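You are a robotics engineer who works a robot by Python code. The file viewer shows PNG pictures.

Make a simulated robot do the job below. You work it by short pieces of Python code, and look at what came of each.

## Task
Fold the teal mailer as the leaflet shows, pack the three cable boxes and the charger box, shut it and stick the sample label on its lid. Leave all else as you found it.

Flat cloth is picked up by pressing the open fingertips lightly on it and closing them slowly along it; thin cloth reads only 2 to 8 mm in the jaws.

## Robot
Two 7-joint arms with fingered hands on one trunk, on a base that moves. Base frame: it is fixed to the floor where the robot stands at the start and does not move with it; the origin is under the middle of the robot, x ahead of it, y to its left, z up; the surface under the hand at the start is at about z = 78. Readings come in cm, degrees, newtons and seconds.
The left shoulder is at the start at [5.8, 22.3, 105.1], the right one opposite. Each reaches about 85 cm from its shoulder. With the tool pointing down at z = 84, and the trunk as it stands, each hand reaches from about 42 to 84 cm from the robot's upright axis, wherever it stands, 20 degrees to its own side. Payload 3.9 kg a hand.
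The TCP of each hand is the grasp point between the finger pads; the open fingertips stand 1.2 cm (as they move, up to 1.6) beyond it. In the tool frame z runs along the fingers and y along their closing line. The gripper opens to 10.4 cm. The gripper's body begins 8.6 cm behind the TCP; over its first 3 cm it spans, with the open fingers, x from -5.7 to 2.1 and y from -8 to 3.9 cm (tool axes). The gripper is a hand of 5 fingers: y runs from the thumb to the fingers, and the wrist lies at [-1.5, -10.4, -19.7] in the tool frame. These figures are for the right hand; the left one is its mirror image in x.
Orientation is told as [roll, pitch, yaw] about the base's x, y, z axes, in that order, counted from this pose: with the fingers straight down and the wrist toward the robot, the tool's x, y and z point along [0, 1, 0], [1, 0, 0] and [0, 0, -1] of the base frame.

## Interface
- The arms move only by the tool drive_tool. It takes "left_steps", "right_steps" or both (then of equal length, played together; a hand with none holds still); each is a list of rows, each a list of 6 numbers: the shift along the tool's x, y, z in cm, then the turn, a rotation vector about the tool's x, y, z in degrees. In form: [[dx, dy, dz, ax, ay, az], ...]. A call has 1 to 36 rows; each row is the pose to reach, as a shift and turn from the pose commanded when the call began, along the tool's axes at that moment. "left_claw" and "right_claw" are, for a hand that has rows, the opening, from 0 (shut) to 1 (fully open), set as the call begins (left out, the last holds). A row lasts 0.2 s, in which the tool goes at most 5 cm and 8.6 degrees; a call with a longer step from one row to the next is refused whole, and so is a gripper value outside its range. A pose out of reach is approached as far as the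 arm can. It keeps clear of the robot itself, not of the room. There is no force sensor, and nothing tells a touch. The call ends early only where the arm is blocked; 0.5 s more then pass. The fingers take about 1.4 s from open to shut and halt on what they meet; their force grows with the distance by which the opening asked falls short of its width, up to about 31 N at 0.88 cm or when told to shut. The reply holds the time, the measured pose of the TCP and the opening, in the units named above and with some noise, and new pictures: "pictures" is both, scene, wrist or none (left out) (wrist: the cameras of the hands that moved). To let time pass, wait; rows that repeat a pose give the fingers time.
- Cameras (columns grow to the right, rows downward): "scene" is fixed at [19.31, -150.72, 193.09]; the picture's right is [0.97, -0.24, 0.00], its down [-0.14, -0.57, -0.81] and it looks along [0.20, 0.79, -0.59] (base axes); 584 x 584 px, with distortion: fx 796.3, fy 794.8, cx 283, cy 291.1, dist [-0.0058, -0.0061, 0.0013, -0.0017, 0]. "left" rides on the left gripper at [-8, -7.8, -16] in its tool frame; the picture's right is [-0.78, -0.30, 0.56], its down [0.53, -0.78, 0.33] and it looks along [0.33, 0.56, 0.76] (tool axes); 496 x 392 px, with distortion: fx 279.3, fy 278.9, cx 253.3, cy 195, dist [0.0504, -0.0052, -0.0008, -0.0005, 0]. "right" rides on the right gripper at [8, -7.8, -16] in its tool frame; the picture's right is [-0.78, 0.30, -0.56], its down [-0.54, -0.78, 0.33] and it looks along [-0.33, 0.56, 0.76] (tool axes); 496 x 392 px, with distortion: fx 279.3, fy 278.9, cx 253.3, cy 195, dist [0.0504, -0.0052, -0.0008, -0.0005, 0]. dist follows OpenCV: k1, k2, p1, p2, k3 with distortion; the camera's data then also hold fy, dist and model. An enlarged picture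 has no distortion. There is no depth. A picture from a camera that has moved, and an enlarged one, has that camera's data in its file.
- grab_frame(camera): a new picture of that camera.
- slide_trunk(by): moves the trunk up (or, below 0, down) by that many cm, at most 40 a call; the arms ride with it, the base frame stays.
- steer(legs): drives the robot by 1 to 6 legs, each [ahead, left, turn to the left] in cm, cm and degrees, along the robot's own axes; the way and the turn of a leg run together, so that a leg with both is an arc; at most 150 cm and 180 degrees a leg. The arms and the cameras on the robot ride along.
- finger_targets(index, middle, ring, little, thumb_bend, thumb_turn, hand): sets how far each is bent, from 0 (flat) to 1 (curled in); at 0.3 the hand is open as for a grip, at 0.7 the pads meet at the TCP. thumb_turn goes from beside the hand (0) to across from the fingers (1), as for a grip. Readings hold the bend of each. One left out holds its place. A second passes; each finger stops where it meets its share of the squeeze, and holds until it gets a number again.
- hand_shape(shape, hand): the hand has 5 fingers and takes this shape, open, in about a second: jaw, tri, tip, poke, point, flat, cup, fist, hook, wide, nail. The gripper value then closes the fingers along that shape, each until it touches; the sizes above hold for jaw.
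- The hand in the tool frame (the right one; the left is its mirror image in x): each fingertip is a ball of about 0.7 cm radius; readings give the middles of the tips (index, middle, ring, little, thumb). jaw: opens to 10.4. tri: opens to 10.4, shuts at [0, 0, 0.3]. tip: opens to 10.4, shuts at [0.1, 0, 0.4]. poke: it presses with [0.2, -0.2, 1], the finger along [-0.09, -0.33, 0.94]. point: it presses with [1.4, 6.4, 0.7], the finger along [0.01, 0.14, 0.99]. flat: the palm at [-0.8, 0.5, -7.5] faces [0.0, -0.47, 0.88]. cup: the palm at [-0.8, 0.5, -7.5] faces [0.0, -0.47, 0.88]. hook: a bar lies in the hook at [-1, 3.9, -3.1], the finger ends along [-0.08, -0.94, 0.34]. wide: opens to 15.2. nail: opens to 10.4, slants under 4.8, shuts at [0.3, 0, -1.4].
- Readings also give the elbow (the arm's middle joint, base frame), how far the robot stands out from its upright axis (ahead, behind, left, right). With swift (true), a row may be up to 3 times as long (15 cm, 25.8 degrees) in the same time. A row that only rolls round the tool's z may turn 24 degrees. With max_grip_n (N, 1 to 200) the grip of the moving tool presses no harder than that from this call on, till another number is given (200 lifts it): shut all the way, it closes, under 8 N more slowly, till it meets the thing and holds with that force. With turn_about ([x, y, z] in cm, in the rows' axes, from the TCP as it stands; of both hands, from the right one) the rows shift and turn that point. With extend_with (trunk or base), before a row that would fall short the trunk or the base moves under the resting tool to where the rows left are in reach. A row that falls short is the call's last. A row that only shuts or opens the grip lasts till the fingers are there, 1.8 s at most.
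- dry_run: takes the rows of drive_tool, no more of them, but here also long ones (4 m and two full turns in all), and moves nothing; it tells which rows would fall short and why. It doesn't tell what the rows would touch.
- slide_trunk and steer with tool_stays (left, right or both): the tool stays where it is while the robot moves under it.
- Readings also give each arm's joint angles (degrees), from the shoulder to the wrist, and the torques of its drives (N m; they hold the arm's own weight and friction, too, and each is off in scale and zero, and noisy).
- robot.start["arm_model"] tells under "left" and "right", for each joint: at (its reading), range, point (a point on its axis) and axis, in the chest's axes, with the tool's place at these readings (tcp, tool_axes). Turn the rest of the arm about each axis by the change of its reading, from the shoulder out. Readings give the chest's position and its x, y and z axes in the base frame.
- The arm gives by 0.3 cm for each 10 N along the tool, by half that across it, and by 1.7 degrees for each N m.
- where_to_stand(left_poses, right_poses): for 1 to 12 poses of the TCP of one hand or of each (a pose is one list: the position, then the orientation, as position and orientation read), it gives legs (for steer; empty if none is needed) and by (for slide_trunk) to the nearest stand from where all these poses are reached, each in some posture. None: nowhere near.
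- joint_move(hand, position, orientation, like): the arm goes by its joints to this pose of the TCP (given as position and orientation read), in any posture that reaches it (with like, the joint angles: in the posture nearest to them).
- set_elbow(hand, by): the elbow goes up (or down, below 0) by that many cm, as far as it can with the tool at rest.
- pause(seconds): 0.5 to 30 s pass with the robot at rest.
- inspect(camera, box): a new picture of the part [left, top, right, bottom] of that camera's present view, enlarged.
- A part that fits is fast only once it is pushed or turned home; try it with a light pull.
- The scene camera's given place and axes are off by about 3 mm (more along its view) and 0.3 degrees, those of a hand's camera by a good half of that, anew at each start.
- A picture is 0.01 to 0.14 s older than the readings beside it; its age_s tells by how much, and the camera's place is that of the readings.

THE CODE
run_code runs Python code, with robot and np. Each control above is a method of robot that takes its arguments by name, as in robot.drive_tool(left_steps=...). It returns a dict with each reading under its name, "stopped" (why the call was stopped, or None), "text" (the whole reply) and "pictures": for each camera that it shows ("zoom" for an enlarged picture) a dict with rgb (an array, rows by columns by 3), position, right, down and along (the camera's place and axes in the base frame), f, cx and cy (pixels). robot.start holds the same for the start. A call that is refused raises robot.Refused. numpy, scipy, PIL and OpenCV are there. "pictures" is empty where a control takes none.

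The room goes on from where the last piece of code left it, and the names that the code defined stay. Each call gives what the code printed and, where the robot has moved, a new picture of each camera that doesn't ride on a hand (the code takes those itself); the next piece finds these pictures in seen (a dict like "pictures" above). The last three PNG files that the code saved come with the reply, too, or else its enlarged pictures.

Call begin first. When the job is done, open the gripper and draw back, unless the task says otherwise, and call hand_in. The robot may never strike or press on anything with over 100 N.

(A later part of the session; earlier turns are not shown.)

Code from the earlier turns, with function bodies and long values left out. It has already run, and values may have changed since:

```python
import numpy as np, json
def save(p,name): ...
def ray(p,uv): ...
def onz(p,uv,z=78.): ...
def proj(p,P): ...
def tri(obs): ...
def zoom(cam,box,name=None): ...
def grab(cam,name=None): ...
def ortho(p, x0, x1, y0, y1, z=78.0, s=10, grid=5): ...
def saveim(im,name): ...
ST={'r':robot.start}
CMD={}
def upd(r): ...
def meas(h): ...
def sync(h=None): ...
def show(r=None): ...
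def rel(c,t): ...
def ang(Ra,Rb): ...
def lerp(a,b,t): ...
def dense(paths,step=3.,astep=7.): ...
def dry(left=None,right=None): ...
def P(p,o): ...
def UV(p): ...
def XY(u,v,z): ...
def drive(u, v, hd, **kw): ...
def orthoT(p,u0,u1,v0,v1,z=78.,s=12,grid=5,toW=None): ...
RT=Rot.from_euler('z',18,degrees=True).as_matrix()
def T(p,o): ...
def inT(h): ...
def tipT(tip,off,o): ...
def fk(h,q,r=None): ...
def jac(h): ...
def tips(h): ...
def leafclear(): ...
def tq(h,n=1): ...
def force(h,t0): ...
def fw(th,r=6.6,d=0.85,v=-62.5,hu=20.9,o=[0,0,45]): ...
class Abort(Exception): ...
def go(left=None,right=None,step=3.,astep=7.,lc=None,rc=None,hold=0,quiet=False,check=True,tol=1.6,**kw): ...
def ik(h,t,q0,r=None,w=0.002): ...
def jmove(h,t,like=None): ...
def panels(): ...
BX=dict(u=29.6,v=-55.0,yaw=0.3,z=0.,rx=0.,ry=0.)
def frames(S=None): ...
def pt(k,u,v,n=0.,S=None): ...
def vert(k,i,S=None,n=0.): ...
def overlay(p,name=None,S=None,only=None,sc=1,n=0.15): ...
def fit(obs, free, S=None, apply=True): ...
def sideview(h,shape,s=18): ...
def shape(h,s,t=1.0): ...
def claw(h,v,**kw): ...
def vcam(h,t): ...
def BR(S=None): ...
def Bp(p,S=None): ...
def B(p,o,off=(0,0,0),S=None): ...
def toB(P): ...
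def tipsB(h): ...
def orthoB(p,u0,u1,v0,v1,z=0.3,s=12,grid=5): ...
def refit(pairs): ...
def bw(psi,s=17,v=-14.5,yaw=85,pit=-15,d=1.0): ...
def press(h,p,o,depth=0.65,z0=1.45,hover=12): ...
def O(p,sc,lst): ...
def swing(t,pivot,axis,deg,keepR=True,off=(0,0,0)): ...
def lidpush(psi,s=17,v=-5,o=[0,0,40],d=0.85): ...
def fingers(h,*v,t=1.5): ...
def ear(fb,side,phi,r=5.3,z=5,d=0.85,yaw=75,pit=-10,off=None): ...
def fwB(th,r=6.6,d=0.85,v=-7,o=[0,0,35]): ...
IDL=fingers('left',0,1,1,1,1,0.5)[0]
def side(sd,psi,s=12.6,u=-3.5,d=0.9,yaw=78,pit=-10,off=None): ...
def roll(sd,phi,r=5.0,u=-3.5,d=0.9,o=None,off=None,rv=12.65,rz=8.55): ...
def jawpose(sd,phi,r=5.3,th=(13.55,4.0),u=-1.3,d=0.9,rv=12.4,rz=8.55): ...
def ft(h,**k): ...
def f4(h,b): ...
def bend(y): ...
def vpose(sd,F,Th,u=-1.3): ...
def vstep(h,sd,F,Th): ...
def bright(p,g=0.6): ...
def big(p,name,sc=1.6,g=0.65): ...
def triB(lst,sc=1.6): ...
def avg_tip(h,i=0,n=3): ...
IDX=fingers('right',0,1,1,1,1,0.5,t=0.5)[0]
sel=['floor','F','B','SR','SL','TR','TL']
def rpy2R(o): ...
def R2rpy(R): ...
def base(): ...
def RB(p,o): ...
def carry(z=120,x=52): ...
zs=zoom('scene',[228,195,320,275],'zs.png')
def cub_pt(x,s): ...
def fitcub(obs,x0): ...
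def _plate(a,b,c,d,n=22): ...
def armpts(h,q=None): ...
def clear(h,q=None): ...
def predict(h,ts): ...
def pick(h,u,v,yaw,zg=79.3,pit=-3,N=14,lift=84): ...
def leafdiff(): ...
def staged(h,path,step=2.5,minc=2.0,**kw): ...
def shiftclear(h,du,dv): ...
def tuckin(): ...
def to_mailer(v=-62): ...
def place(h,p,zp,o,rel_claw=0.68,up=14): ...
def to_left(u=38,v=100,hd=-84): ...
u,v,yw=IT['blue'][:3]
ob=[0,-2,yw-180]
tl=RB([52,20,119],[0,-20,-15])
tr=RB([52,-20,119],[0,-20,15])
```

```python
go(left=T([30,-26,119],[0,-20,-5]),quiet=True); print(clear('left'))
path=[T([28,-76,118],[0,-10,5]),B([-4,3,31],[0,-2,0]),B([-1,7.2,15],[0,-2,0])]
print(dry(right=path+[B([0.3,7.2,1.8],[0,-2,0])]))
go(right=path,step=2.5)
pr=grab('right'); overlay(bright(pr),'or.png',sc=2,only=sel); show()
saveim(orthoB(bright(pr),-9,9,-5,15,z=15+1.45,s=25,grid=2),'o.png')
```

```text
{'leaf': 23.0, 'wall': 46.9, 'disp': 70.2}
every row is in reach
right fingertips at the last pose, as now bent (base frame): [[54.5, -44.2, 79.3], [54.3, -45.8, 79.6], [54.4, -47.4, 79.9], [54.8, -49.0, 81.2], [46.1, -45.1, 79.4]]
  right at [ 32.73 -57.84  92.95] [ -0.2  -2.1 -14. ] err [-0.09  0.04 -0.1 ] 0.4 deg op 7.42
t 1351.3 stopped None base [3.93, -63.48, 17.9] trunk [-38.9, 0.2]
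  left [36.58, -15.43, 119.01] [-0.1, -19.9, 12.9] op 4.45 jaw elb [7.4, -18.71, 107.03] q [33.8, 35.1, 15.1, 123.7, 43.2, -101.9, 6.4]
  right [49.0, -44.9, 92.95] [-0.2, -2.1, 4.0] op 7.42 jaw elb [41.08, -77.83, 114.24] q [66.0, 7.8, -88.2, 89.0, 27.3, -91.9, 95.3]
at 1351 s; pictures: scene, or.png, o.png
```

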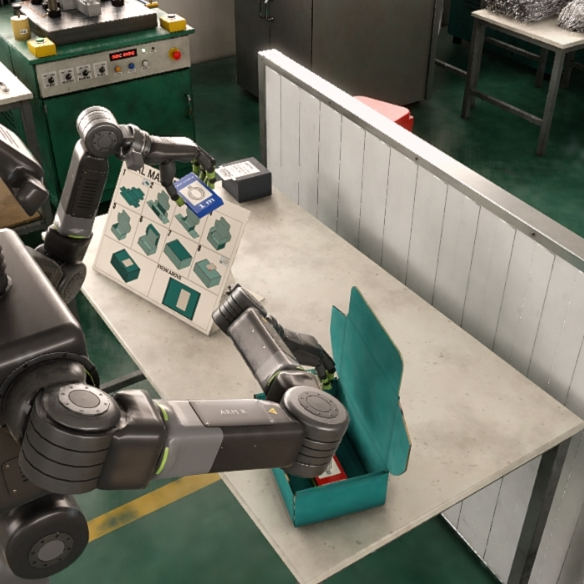

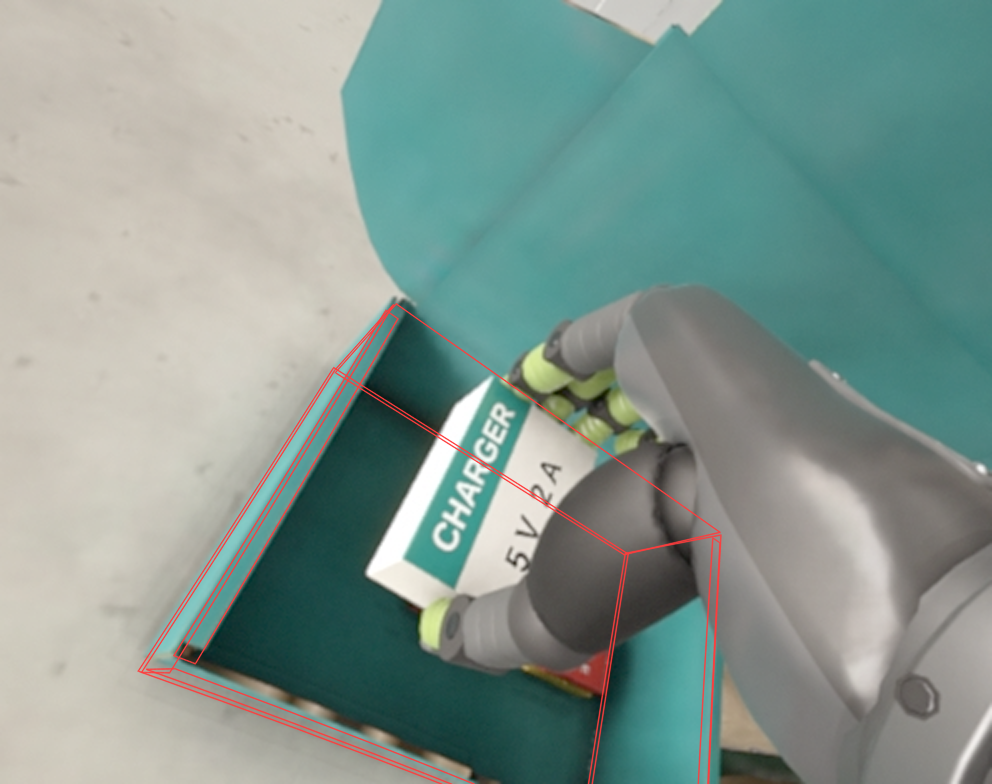

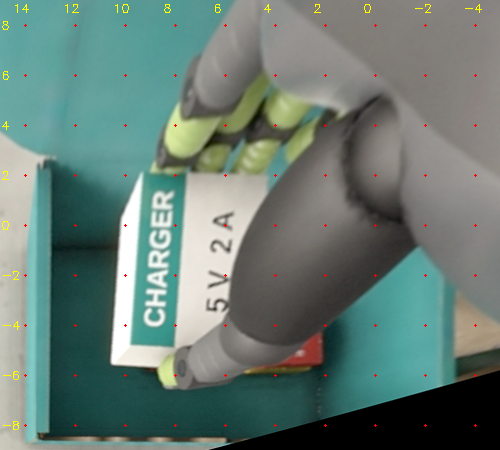

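```python
go(right=B([0.3,7.2,6],[0,-2,0]),step=2,quiet=True)
place('right',(0.3,7.2),1.85,[0,-2,0],rel_claw=0.9)
pr=grab('right'); save(bright(pr),'r.png'); saveim(orthoB(bright(pr),-9,9,-13,13,z=3.3,s=25,grid=2),'o.png')
```

```text
0.8 [ 1.55  0.66 -1.97] [0.46 7.08 2.67]
0.4 [-0.43 -2.33  5.34] [0.46 7.12 2.52]
0.15 [-2.97 -4.24 10.17] [0.47 7.15 2.48]
op 9.45 [ 5.7   5.58  5.55  5.56 -5.21]
at 1360 s; pictures: scene, r.png, o.png
```

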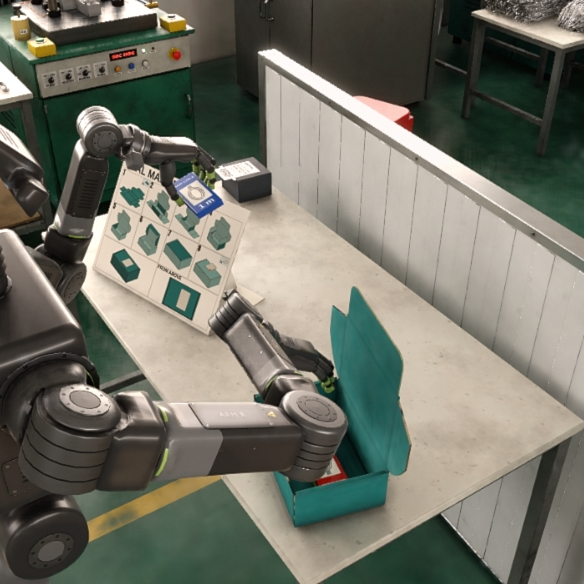

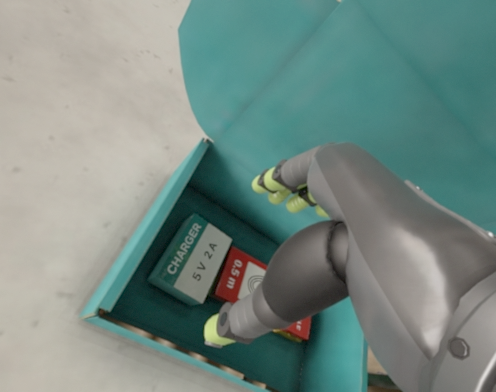

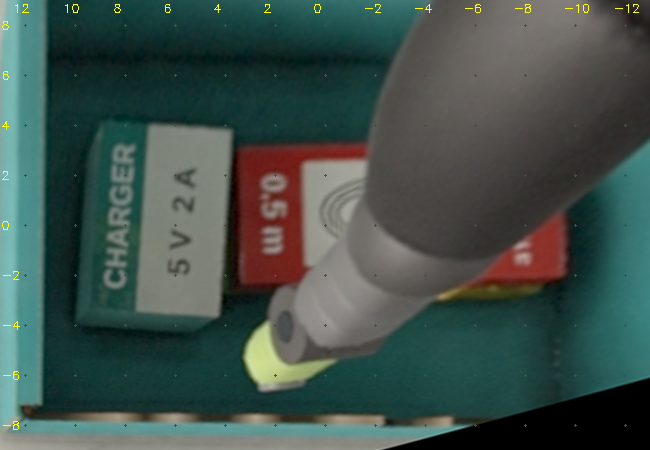

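```python
go(right=[B([-6,3,30],[0,-5,5]),T([28,-88,117],[0,-20,15])],step=3,quiet=True)
path=[T([29,-47,117],[0,-8,-15]),B([-4,-1,32],[0,-2,0]),B([-1,-3.3,14],[0,-2,0]),B([1.0,-3.5,8],[0,-2,0])]
print(dry(left=path))
staged('left',path)
pl=grab('left'); save(bright(pl),'l.png'); show()
saveim(np.hstack([orthoB(bright(pl),-9,9,-13,13,z=3.4,s=20,grid=2),orthoB(bright(pl),-9,9,-13,13,z=8.4,s=20,grid=2)]),'o.png')
```

```text
every row is in reach
left fingertips at the last pose, as now bent (base frame): [[54.4, -56.0, 85.8], [54.3, -54.3, 85.8], [54.0, -52.7, 86.1], [53.7, -51.1, 87.4], [47.9, -55.8, 85.7]]
left (array([ 28.99, -47.14, 117.01]), array([  0.2,  -8.1, -15. ])) {'leaf': 32.1, 'wall': 46.5, 'disp': 75.7} [  8.78 -21.37 114.97]
left (array([ 27.82, -65.21, 110.07]), array([  0.1,  -2.1, -14.3])) {'leaf': 31.7, 'wall': 46.8, 'disp': 80.5} [ 14.71 -34.17 114.55]
left (array([ 30.14, -68.23,  91.96]), array([  0.1,  -2. , -14.3])) {'leaf': 31.6, 'wall': 46.4, 'disp': 81.3} [ 11.09 -34.83 108.73]
left (array([ 31.98, -68.92,  86.04]), array([  0.2,  -1.9, -14.3])) {'leaf': 32.3, 'wall': 44.6, 'disp': 82.6} [ 10.08 -36.43 107.13]
t 1377.7 stopped None base [3.93, -63.48, 17.9] trunk [-39.4, -0.3]
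  left [51.71, -55.66, 86.04] [0.2, -1.9, 3.7] op 4.41 jaw elb [20.84, -31.53, 107.13] q [49.6, 8.5, -78.0, 83.9, 15.7, -69.5, 63.1]
  right [53.96, -75.31, 117.02] [0.0, -19.9, 33.0] op 9.51 jaw elb [28.41, -112.86, 127.94] q [85.6, 80.9, -75.7, 132.3, 57.6, -53.7, 47.3]
at 1378 s; pictures: scene, l.png, o.png
```

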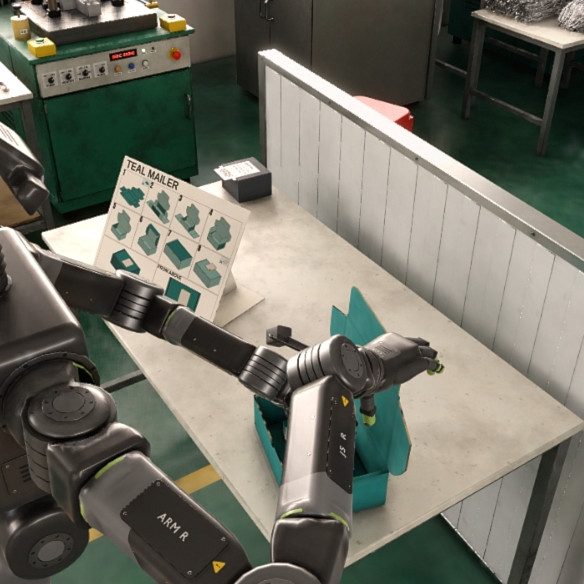

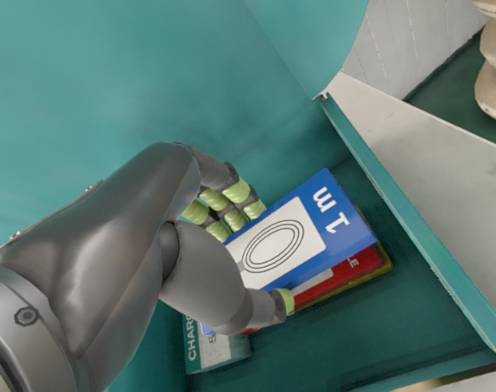

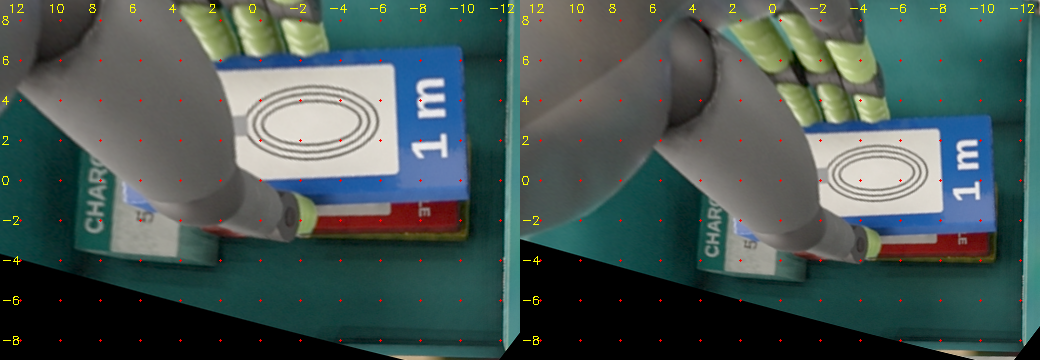

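```python
place('left',(1.0,-2.8),4.5,[0,-2,-1],rel_claw=0.72,up=17)
pl=grab('left'); save(bright(pl),'l.png'); saveim(orthoB(bright(pl),-9,9,-13,13,z=4.9,s=25,grid=2),'o.png')
```

```text
0.8 [-0.87  1.62  1.04] [ 1.02 -2.8   5.42]
0.4 [-0.43  0.99  1.62] [ 1.01 -2.85  5.01]
0.15 [-1.31  2.42  3.03] [ 0.97 -3.03  4.81]
0 [-0.08  1.26  1.29] [ 0.94 -2.96  4.55]
op 7.56 [ 5.3   5.38  5.5   5.52 -3.66]
at 1386 s; pictures: scene, l.png, o.png
```

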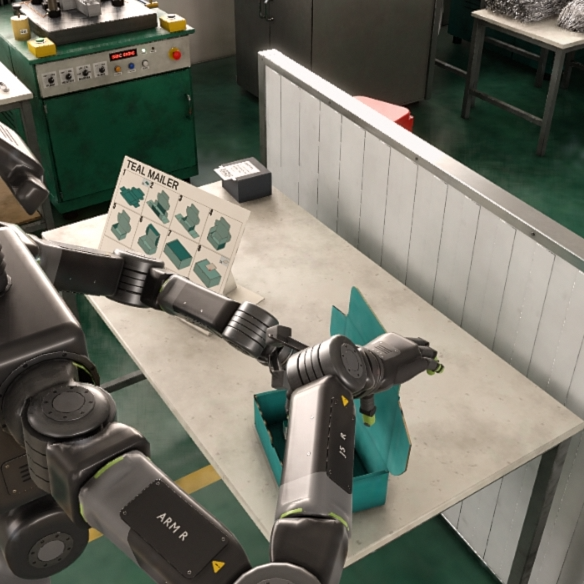

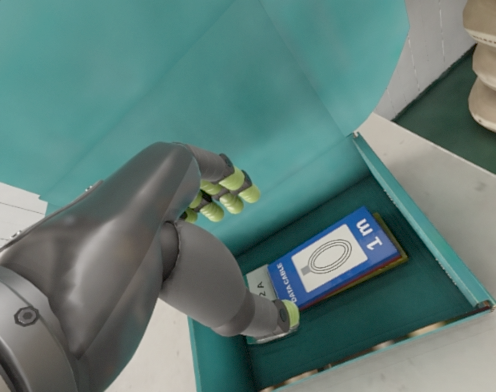

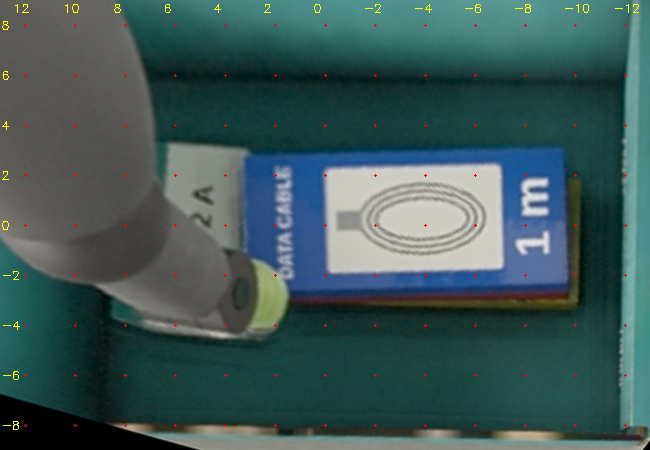

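```python
go(left=[B([-7,0,28],[0,-2,0]),B([-12,16,26],[0,-25,-10])],step=3,quiet=True)
go(right=B([-12,-18,26],[0,-25,10]),quiet=True)
for h in ('left','right'): upd(robot.set_elbow(hand=h,by=-10))
show()
pl=grab('left'); pr=grab('right'); zs=zoom('scene',[220,270,480,530])
selL=['floor','F','B','SR','SL','lid','tuck','WL','WR']
overlay(pl,'ol.png',sc=2,only=selL); overlay(pr,'or.png',sc=2,only=selL); overlay(zs,'oz.png',only=selL,sc=1.5)
```

```text
Traceback (most recent call last):
  File "code172", line 2, in <module>
    go(right=B([-12,-18,26],[0,-25,10]),quiet=True)
    ~~^^^^^^^^^^^^^^^^^^^^^^^^^^^^^^^^^^^^^^^^^^^^^
  File "code21", line 14, in go
    if 'fall short' in tx: raise Abort(tx[:500])
                           ^^^^^^^^^^^^^^^^^^^^^
Abort: right hand would fall short: row 3, 4, 5, 6, 7 (row 3: joint 4 at its end (1 is at the shoulder); short by 2.5 cm and 3.0 degrees; the last pose is in reach with the trunk moved by -35.0 cm; with extend_with the robot looks for a place from which the rows are in reach)
right fingertips at the last pose, as now bent (base frame): [[44.6, -69.1, 105.9], [45.0, -70.8, 105.9], [45.2, -72.3, 106.3], [44.9, -74.1, 107.8], [35.2, -72.0, 101.5]]
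at 1388 s; pictures: scene
```

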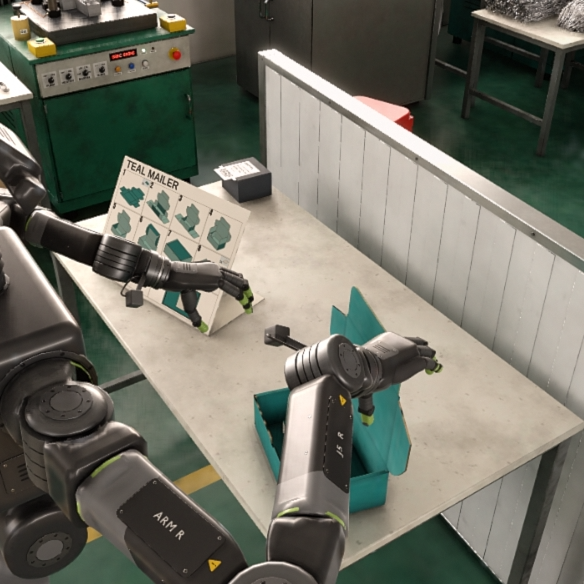

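```python
t=B([-2,-27,27],[0,-15,35]); print(dry(right=t))
go(right=t,quiet=True)
for h in ('left','right'): upd(robot.set_elbow(hand=h,by=-10))
show()
pl=grab('left'); pr=grab('right'); zs=zoom('scene',[220,270,480,530])
selL=['floor','F','B','SR','SL','lid','tuck','WL','WR']
overlay(pl,'ol.png',sc=2,only=selL); overlay(pr,'or.png',sc=2,only=selL); overlay(zs,'oz.png',only=selL,sc=1.5)
```

```text
every row is in reach
right fingertips at the last pose, as now bent (base frame): [[54.1, -75.4, 106.0], [55.2, -76.8, 106.0], [56.1, -78.1, 106.4], [56.8, -79.6, 108.0], [46.3, -82.4, 103.3]]
t 1392.4 stopped None base [3.92, -63.48, 17.9] trunk [-39.4, -0.3]
  left [37.4, -36.77, 104.25] [0.3, -25.2, -6.2] op 7.56 jaw elb [-3.2, -16.76, 106.88] q [13.1, 49.4, -27.6, 139.7, 21.9, -60.2, 35.3]
  right [50.41, -79.23, 104.97] [0.0, -15.2, 38.8] op 9.51 jaw elb [23.56, -114.97, 127.84] q [70.2, 90.1, -85.3, 133.0, 45.6, -34.0, 44.0]
at 1392 s; pictures: scene, ol.png, or.png, oz.png
```

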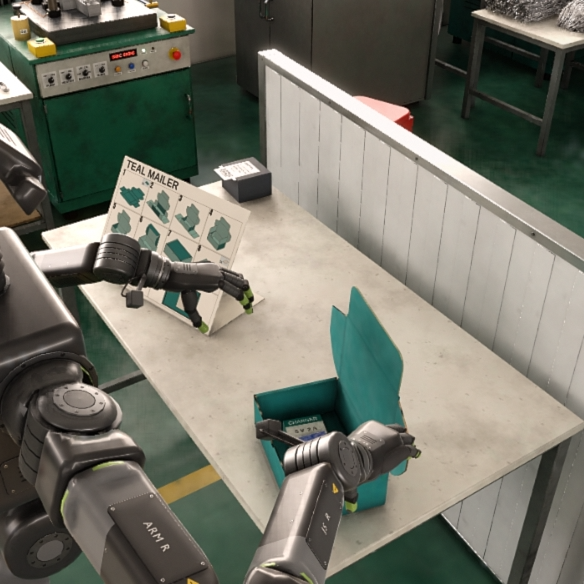

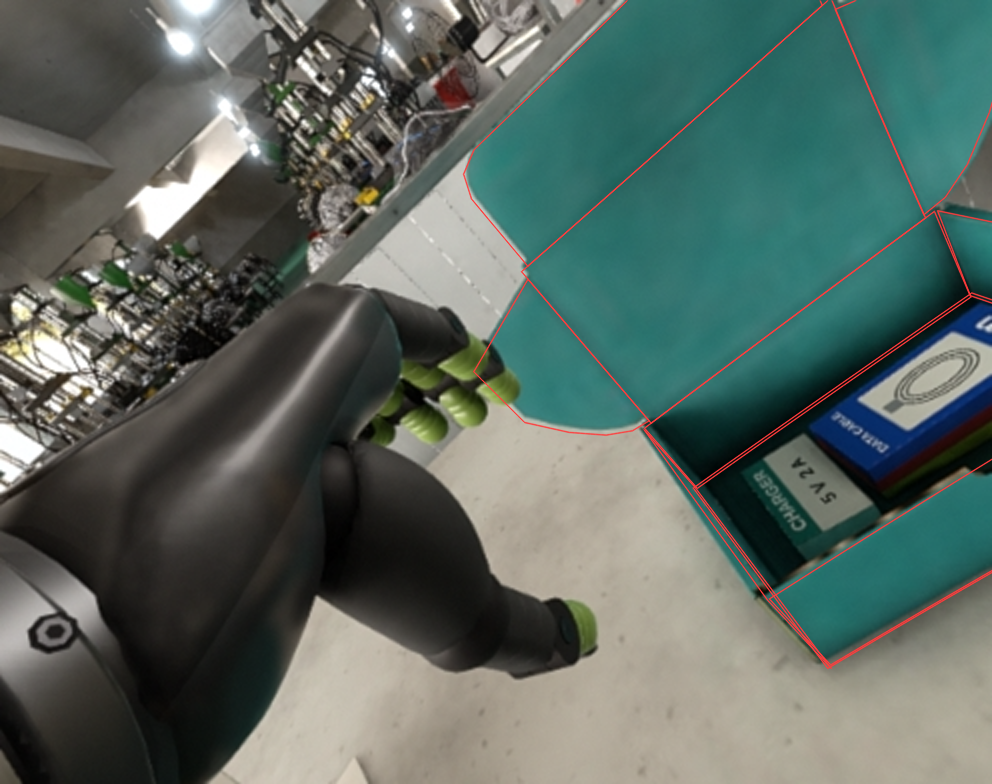

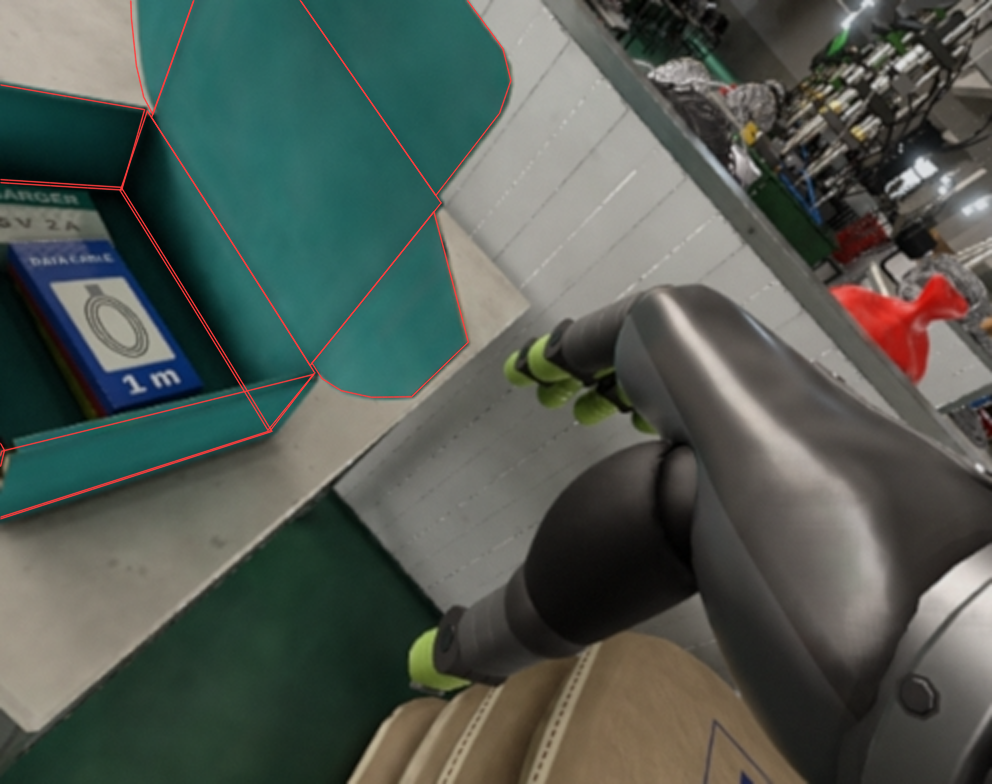

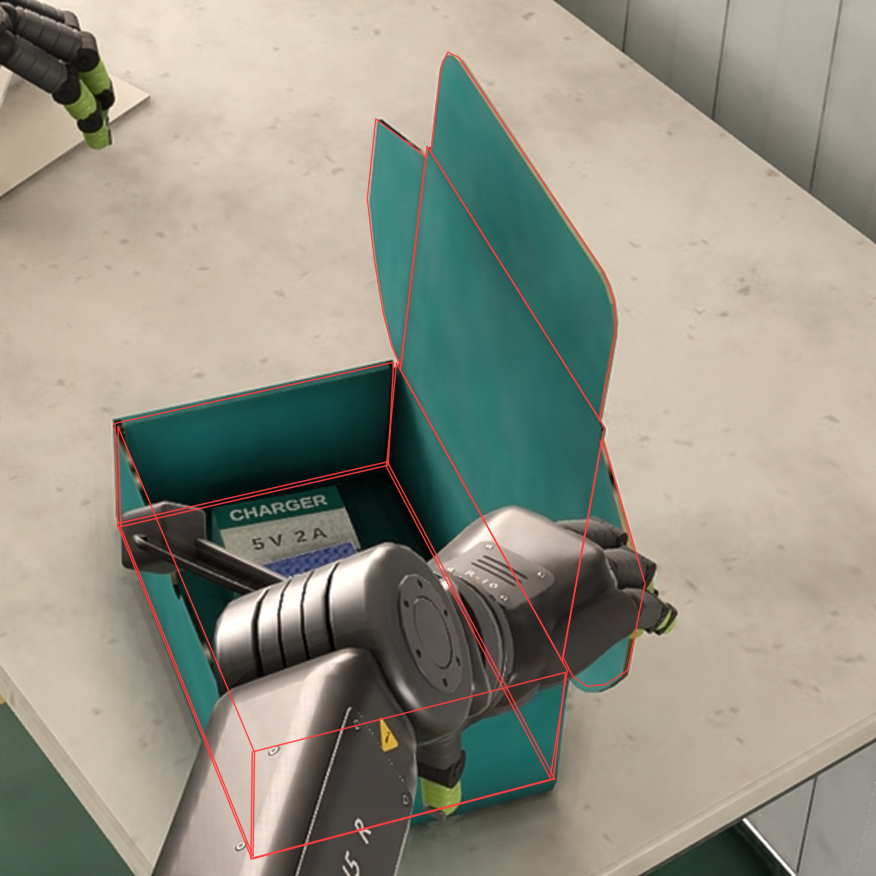

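```python
go(left=[(CMD['left'][0]+np.array([0,0,6])+RT@np.array([8,0,0]),CMD['left'][1]),RB([50,24,119],[0,-20,-15])],right=[(CMD['right'][0]+np.array([0,0,6])+RT@np.array([2,-3,0]),CMD['right'][1]),RB([52,-26,119],[0,-20,15])],quiet=True)
jmove('right',RB([52,-26,119],[0,-20,15]),like=[40,25,5,120,32,-100,5]); tuckin()
drive(-10,-55,4); show(); print(clear('left'))
print(IDX,IDL)
def wingpt(sd,psi,r=5.8,d=0.95,s=10.5):
    a=np.radians(psi); Rl,tl_=frames()['lid']
    return Rl@np.array([16.95+s, sd*(11.75+r*np.cos(a)+d*np.sin(a)), r*np.sin(a)-d*np.cos(a)])+tl_
def wingpose(sd,psi,yaw=70,**k):
    R=BR()@rpy2R([0,0,-sd*yaw]); return (wingpt(sd,psi,**k)-R@np.array(IDL if sd>0 else IDX),R)
def holdpose(h,v,r=4.0,dz=0):
    sg=1 if h=='right' else -1
    P=pt('tuck',33.35+r,v); R=BR()@rpy2R([0,3,sg*4]); return (P+np.array([0,0,dz])-R@np.array([0,0,0.35]),R)
for ps_ in (0,45,90,128): print(ps_,toB(wingpt(1,ps_)))
print(toB(holdpose('right',2)[0]))
print(dry(left=[wingpose(1,0,d=3,r=10,s=16),wingpose(1,0),wingpose(1,60),wingpose(1,128)],right=[holdpose('right',2,dz=10),holdpose('right',2)]))
```

```text
right (array([ 35.97, -87.67, 119.32]), array([ -0.1, -19.9,  14.8])) [65.6, 63.5, -46.9, 115.8, 58.4, -64.7, 33.9]
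[58.7, 29.7, 39.5, 42.9] [7.56, 9.51]
base UV [ -9.77 -55.34] 3.9 None [58.7, 29.7, 39.5, 43.0]
t 1403.6 stopped None base [7.81, -55.65, 3.9] trunk [-39.4, -0.3]
  left [55.55, -28.1, 119.01] [0.1, -19.9, -11.0] op 7.56 jaw elb [27.97, -20.83, 106.16] q [41.6, 19.2, 2.6, 121.0, 32.9, -103.6, 2.9]
  right [61.15, -77.66, 119.64] [-0.2, -20.1, 18.8] op 9.51 jaw elb [32.89, -89.81, 107.76] q [43.6, 25.3, 0.4, 115.9, 37.3, -98.5, 4.4]
{'leaf': 20.6, 'wall': 32.6, 'disp': 70.0}
[ 1.16  9.84 -2.76] [-1.24  9.71 -2.45]
0 [10.34 17.55 18.98]
45 [ 5.97 16.52 19.21]
90 [ 3.6  12.7  19.33]
128 [ 4.24  8.93 19.3 ]
[ 9.93  2.   29.27]
Traceback (most recent call last):
  File "code174", line 15, in <module>
    print(dry(left=[wingpose(1,0,d=3,r=10,s=16),wingpose(1,0),wingpose(1,60),wingpose(1,128)],right=[holdpose('right',2,dz=10),holdpose('right',2)]))
          ~~~^^^^^^^^^^^^^^^^^^^^^^^^^^^^^^^^^^^^^^^^^^^^^^^^^^^^^^^^^^^^^^^^^^^^^^^^^^^^^^^^^^^^^^^^^^^^^^^^^^^^^^^^^^^^^^^^^^^^^^^^^^^^^^^^^^^^^^^
  File "code5", line 49, in dry
    r=robot.dry_run(**a); return r['text']
Refused: give rows for one hand, or as many for the one as for the other
at 1404 s; pictures: scene
```

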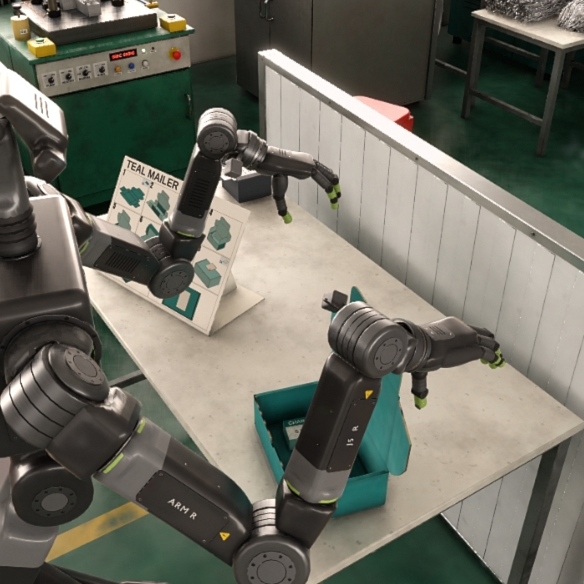

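```python
print(dry(right=[holdpose('right',2,dz=11),holdpose('right',2)]))
print(dry(left=[wingpose(1,0,d=3,r=11,s=20),wingpose(1,0,d=2.5),wingpose(1,60),wingpose(1,128)]))
shape('left','point'); tl_=fingers('left',0,1,1,1,1,0.5)
go(right=holdpose('right',2,dz=11),rc=0.5)
go(right=holdpose('right',2),step=1.5)
staged('left',[wingpose(1,0,d=3,r=12,s=22),wingpose(1,0,d=2.5,r=10)])
print(tipsB('left')[0],tipsB('right'))
pl=grab('left','l.png'); pr=grab('right','r.png'); show()
```

```text
every row is in reach
right fingertips at the last pose, as now bent (base frame): [[65.6, -48.1, 106.8], [65.8, -49.8, 106.8], [66.0, -51.4, 107.2], [66.3, -53.0, 108.9], [55.0, -50.2, 107.4]]
every row is in reach
left fingertips at the last pose, as now bent (base frame): [[52.6, -37.7, 94.8], [54.2, -37.0, 94.8], [55.8, -36.4, 95.2], [57.1, -36.1, 96.6], [49.5, -29.2, 94.9]]
[[-1.06, 9.7, -2.4], [1.05, -0.74, -5.87], [2.5, -1.02, -6.32], [3.74, -1.03, -6.72], [-2.03, 3.62, -3.64]]
  right at [ 42.07 -65.83 118.48] [ -0.1   2.8 -10.2] err [-0.05 -0.2   0.16] 0.3 deg op 5.17
  right at [ 42.19 -65.6  107.29] [ -0.1   2.8 -10.2] err [ 0.08  0.03 -0.03] 0.3 deg op 5.17
left (array([ 50.67, -35.54, 106.32]), array([ -0.1,  -0.2, -84.6])) {'leaf': 13.9, 'wall': 24.8, 'disp': 62.2} [ 23.33 -22.49 113.74]
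left (array([ 49.12, -37.23,  94.83]), array([ -0.1,  -0.2, -84.5])) {'leaf': 8.6, 'wall': 26.7, 'disp': 58.7} [ 20.03 -23.11 108.41]
[11.92 21.82 19.33] [[13.05  2.91 28.71]
 [13.28  1.19 28.7 ]
 [13.57 -0.44 29.07]
 [14.03 -1.82 30.3 ]
 [ 6.58  1.81 29.07]]
t 1421.3 stopped None base [7.8, -55.68, 3.9] trunk [-39.4, -0.3]
  left [58.22, -20.23, 94.83] [-0.1, -0.2, -66.5] op 4.68 fingers elb [26.19, -15.79, 108.41] q [42.0, 30.8, -10.8, 65.6, 66.8, -93.4, -68.3]
  right [60.39, -49.33, 107.3] [-0.1, 2.8, 7.8] op 5.17 jaw elb [41.85, -80.1, 119.79] q [74.4, 11.4, -69.5, 88.2, 42.0, -91.6, 62.9]
at 1421 s; pictures: scene, l.png, r.png
```

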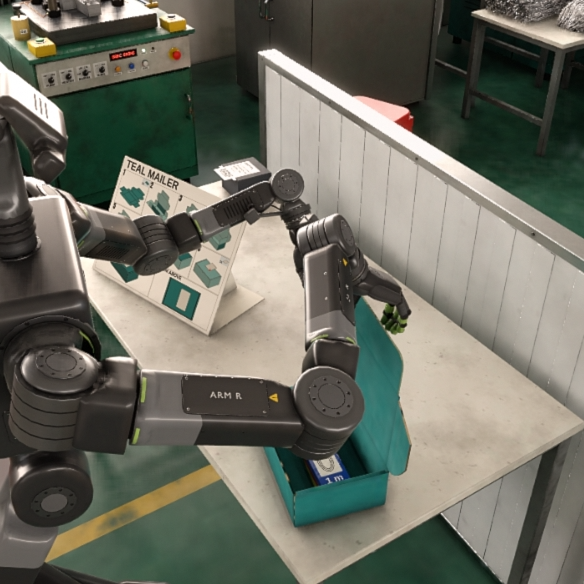

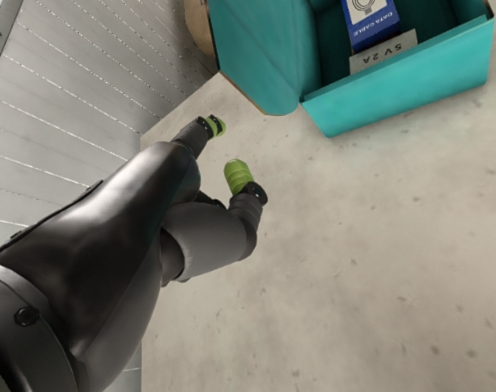

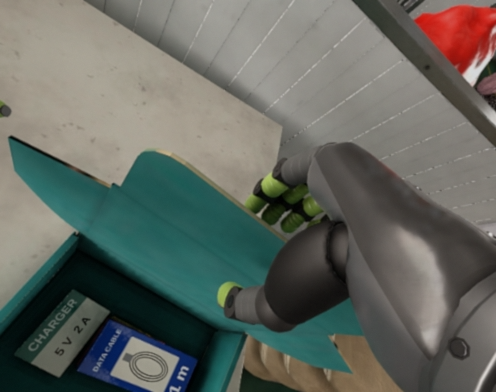

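```python
claw('right',0.0,max_grip_n=25); print(ST['r']['right_opening'],tipsB('right'))
go(left=wingpose(1,0,d=2.2),step=1.5,quiet=True)
go(left=[wingpose(1,a) for a in range(0,61,6)],step=1,quiet=True)
print(tipsB('left')[0],clear('left'))
pl=grab('left'); pr=grab('right'); BX['WL']=60
overlay(pl,'ol.png',sc=2,only=selL); overlay(pr,'or.png',sc=2,only=selL)
```

```text
0.01 [[10.38  2.59 28.79]
 [10.37  1.   28.91]
 [10.3  -0.85 29.06]
 [10.53 -2.18 30.43]
 [ 9.04  2.09 29.11]]
[ 4.99 15.85 19.53] {'leaf': 13.8, 'wall': 35.1, 'disp': 64.5}
at 1428 s; pictures: scene, ol.png, or.png
```

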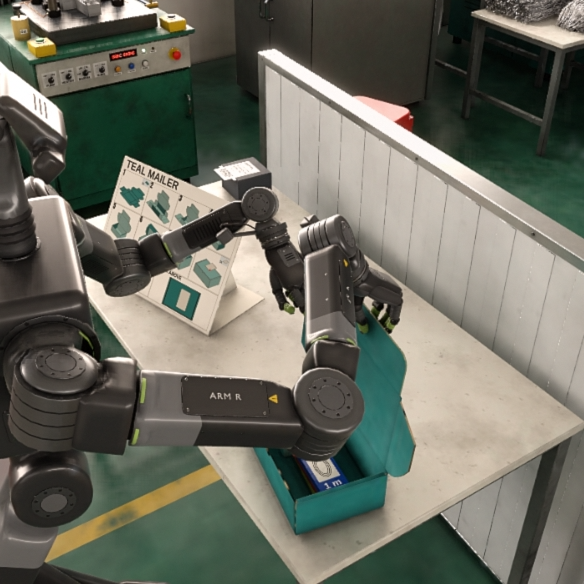

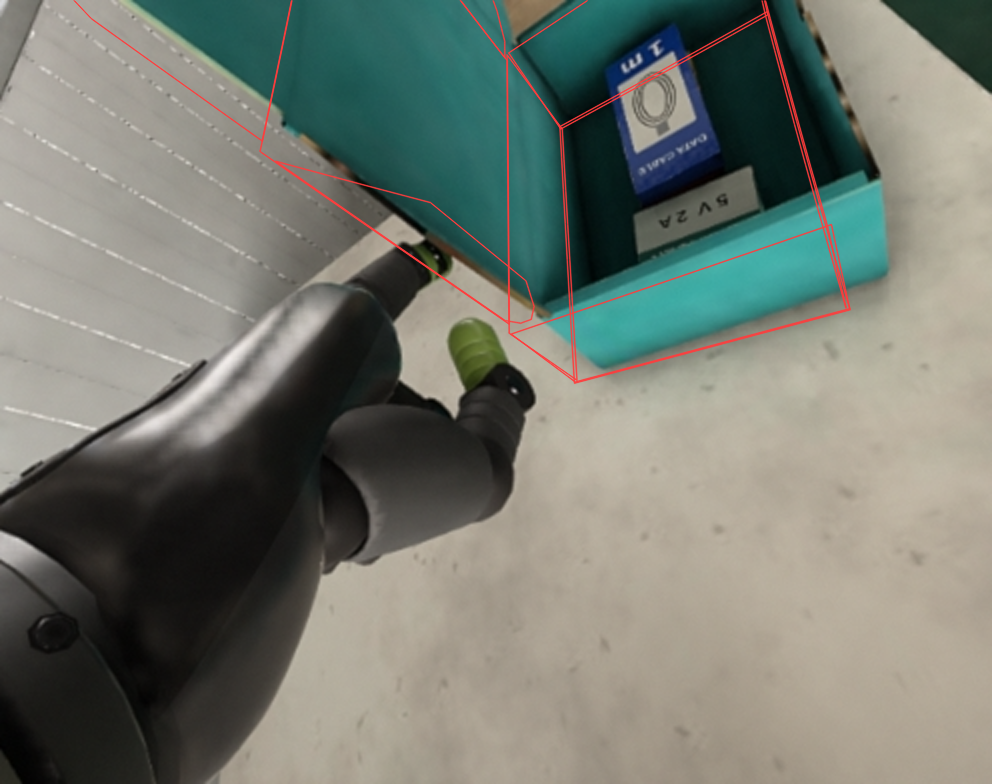

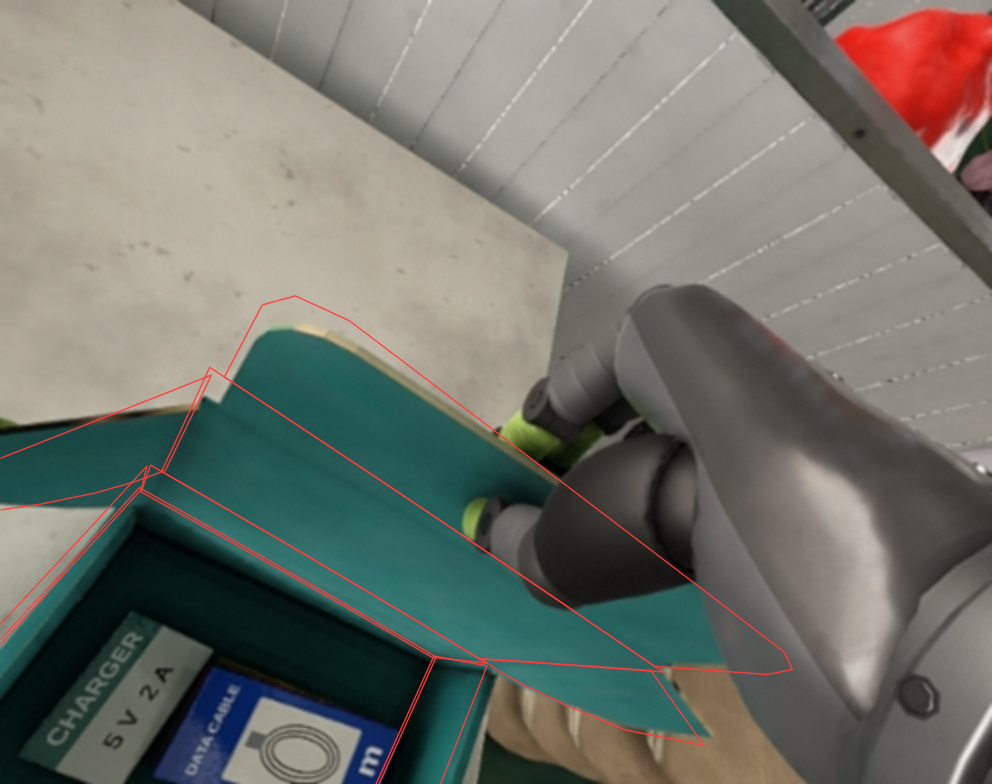

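```python
fit(O(pl,2,[((880,180),'SL',1),((886,272),'SL',0),((603,368),'SL',3),((548,317),'SL',2),((515,42),'SR',2),((284,125),'lid',2)])+O(pr,2,[((203,398),'lid',2),((667,667),'lid',1),((262,333),'tuck',5),((492,668),'SR',2),((708,735),'WR',5)]),['u','v','yaw','lid','tuck'])
print(tipsB('right'),tipsB('left')[0])
BX['WL']=55
overlay(pl,'ol.png',sc=2,only=selL); overlay(pr,'or.png',sc=2,only=selL)
z=zoom('scene',[230,270,450,550]); overlay(z,'oz.png',only=selL,sc=1.5)
```

```text
{'u': 30.51, 'v': -65.77, 'yaw': -10.51, 'lid': -3.97, 'tuck': 4.68} res cm [-0.1  -0.26  0.05 -0.06 -0.12  0.03 -0.44 -0.03 -0.18  0.33 -0.09  0.29 -0.38  0.08 -0.01 -0.01  0.3   0.23 -0.29  0.55  0.11 -0.06]
[[11.45  2.77 28.9 ]
 [11.66  1.13 29.03]
 [11.51 -0.56 29.21]
 [11.54 -2.03 30.54]
 [10.3   2.14 29.04]] [ 7.38 16.4  19.53]
at 1428 s; pictures: ol.png, or.png, oz.png
```

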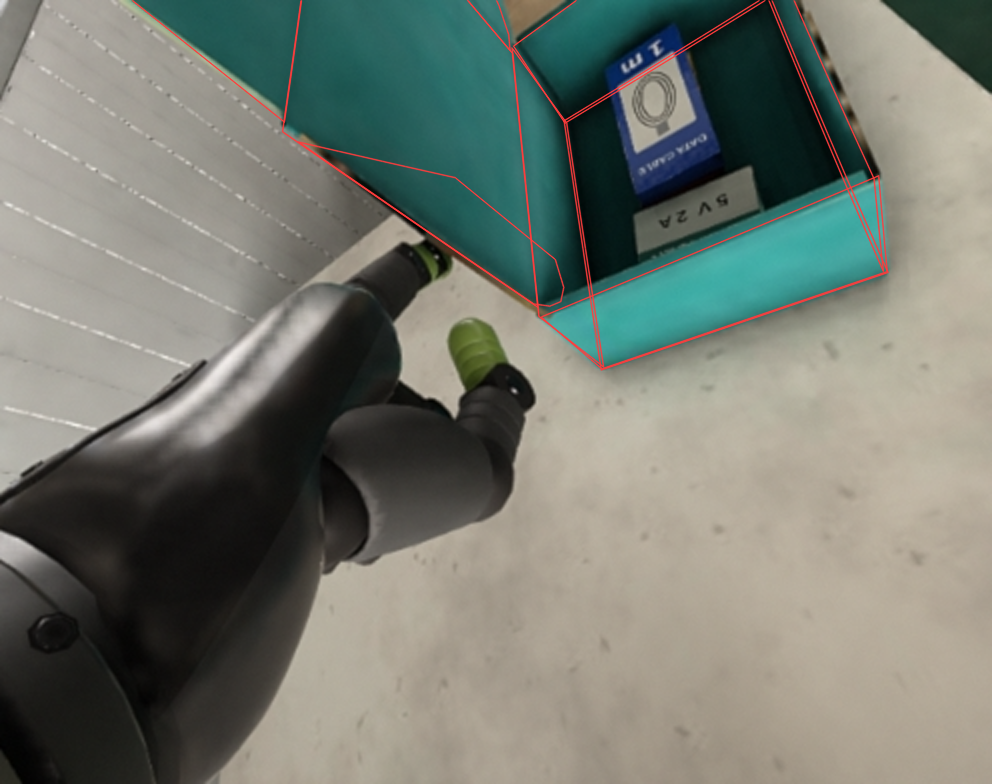

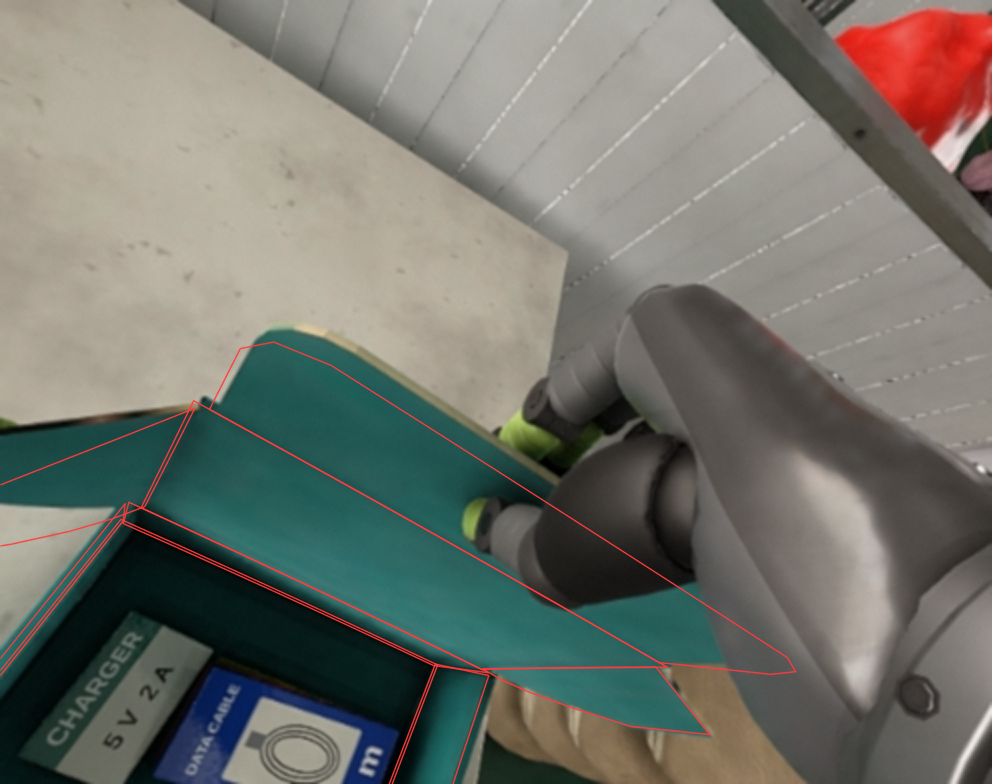

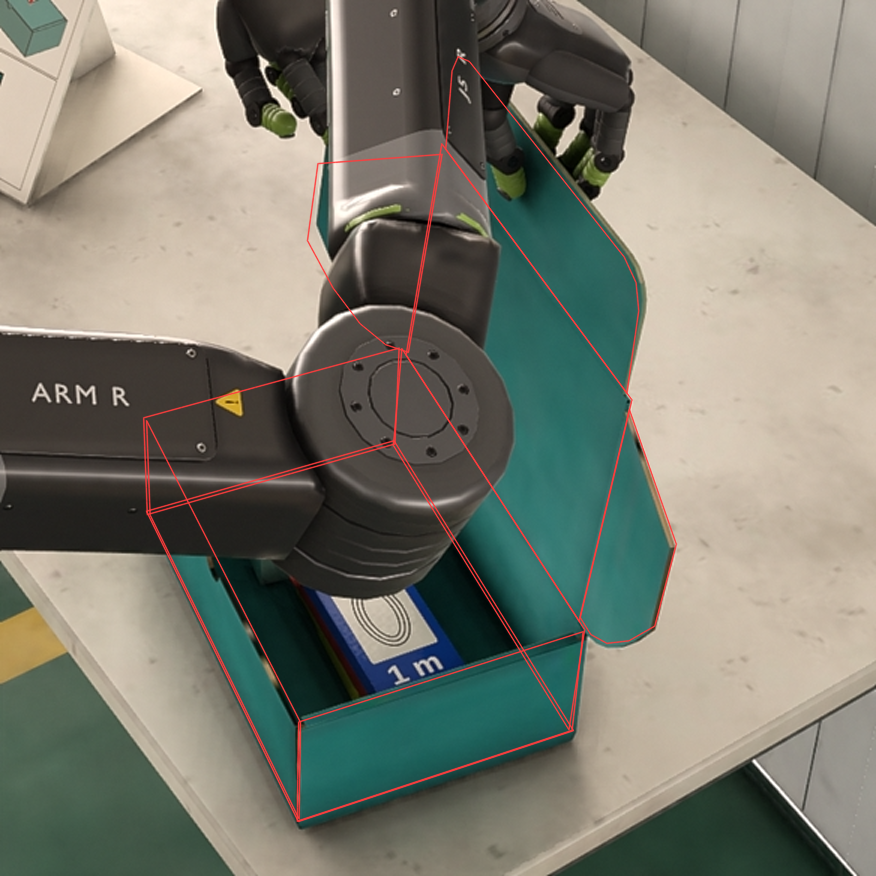

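```python
BX['tuck']=0
go(left=[wingpose(1,a) for a in range(44,93,6)],step=1,quiet=True)
pl=grab('left'); BX['WL']=92; overlay(pl,'ol0.png',sc=2,only=selL)
go(left=[wingpose(1,a) for a in range(98,123,6)],step=1,quiet=True)
print(tipsB('left')[0],clear('left'))
pl=grab('left'); pr=grab('right'); BX['WL']=122
overlay(pl,'ol.png',sc=2,only=selL); overlay(pr,'or.png',sc=2,only=selL)
```

```text
[ 4.5   9.73 19.68] {'leaf': 19.2, 'wall': 40.1, 'disp': 68.9}
at 1432 s; pictures: scene, ol0.png, ol.png, or.png
```

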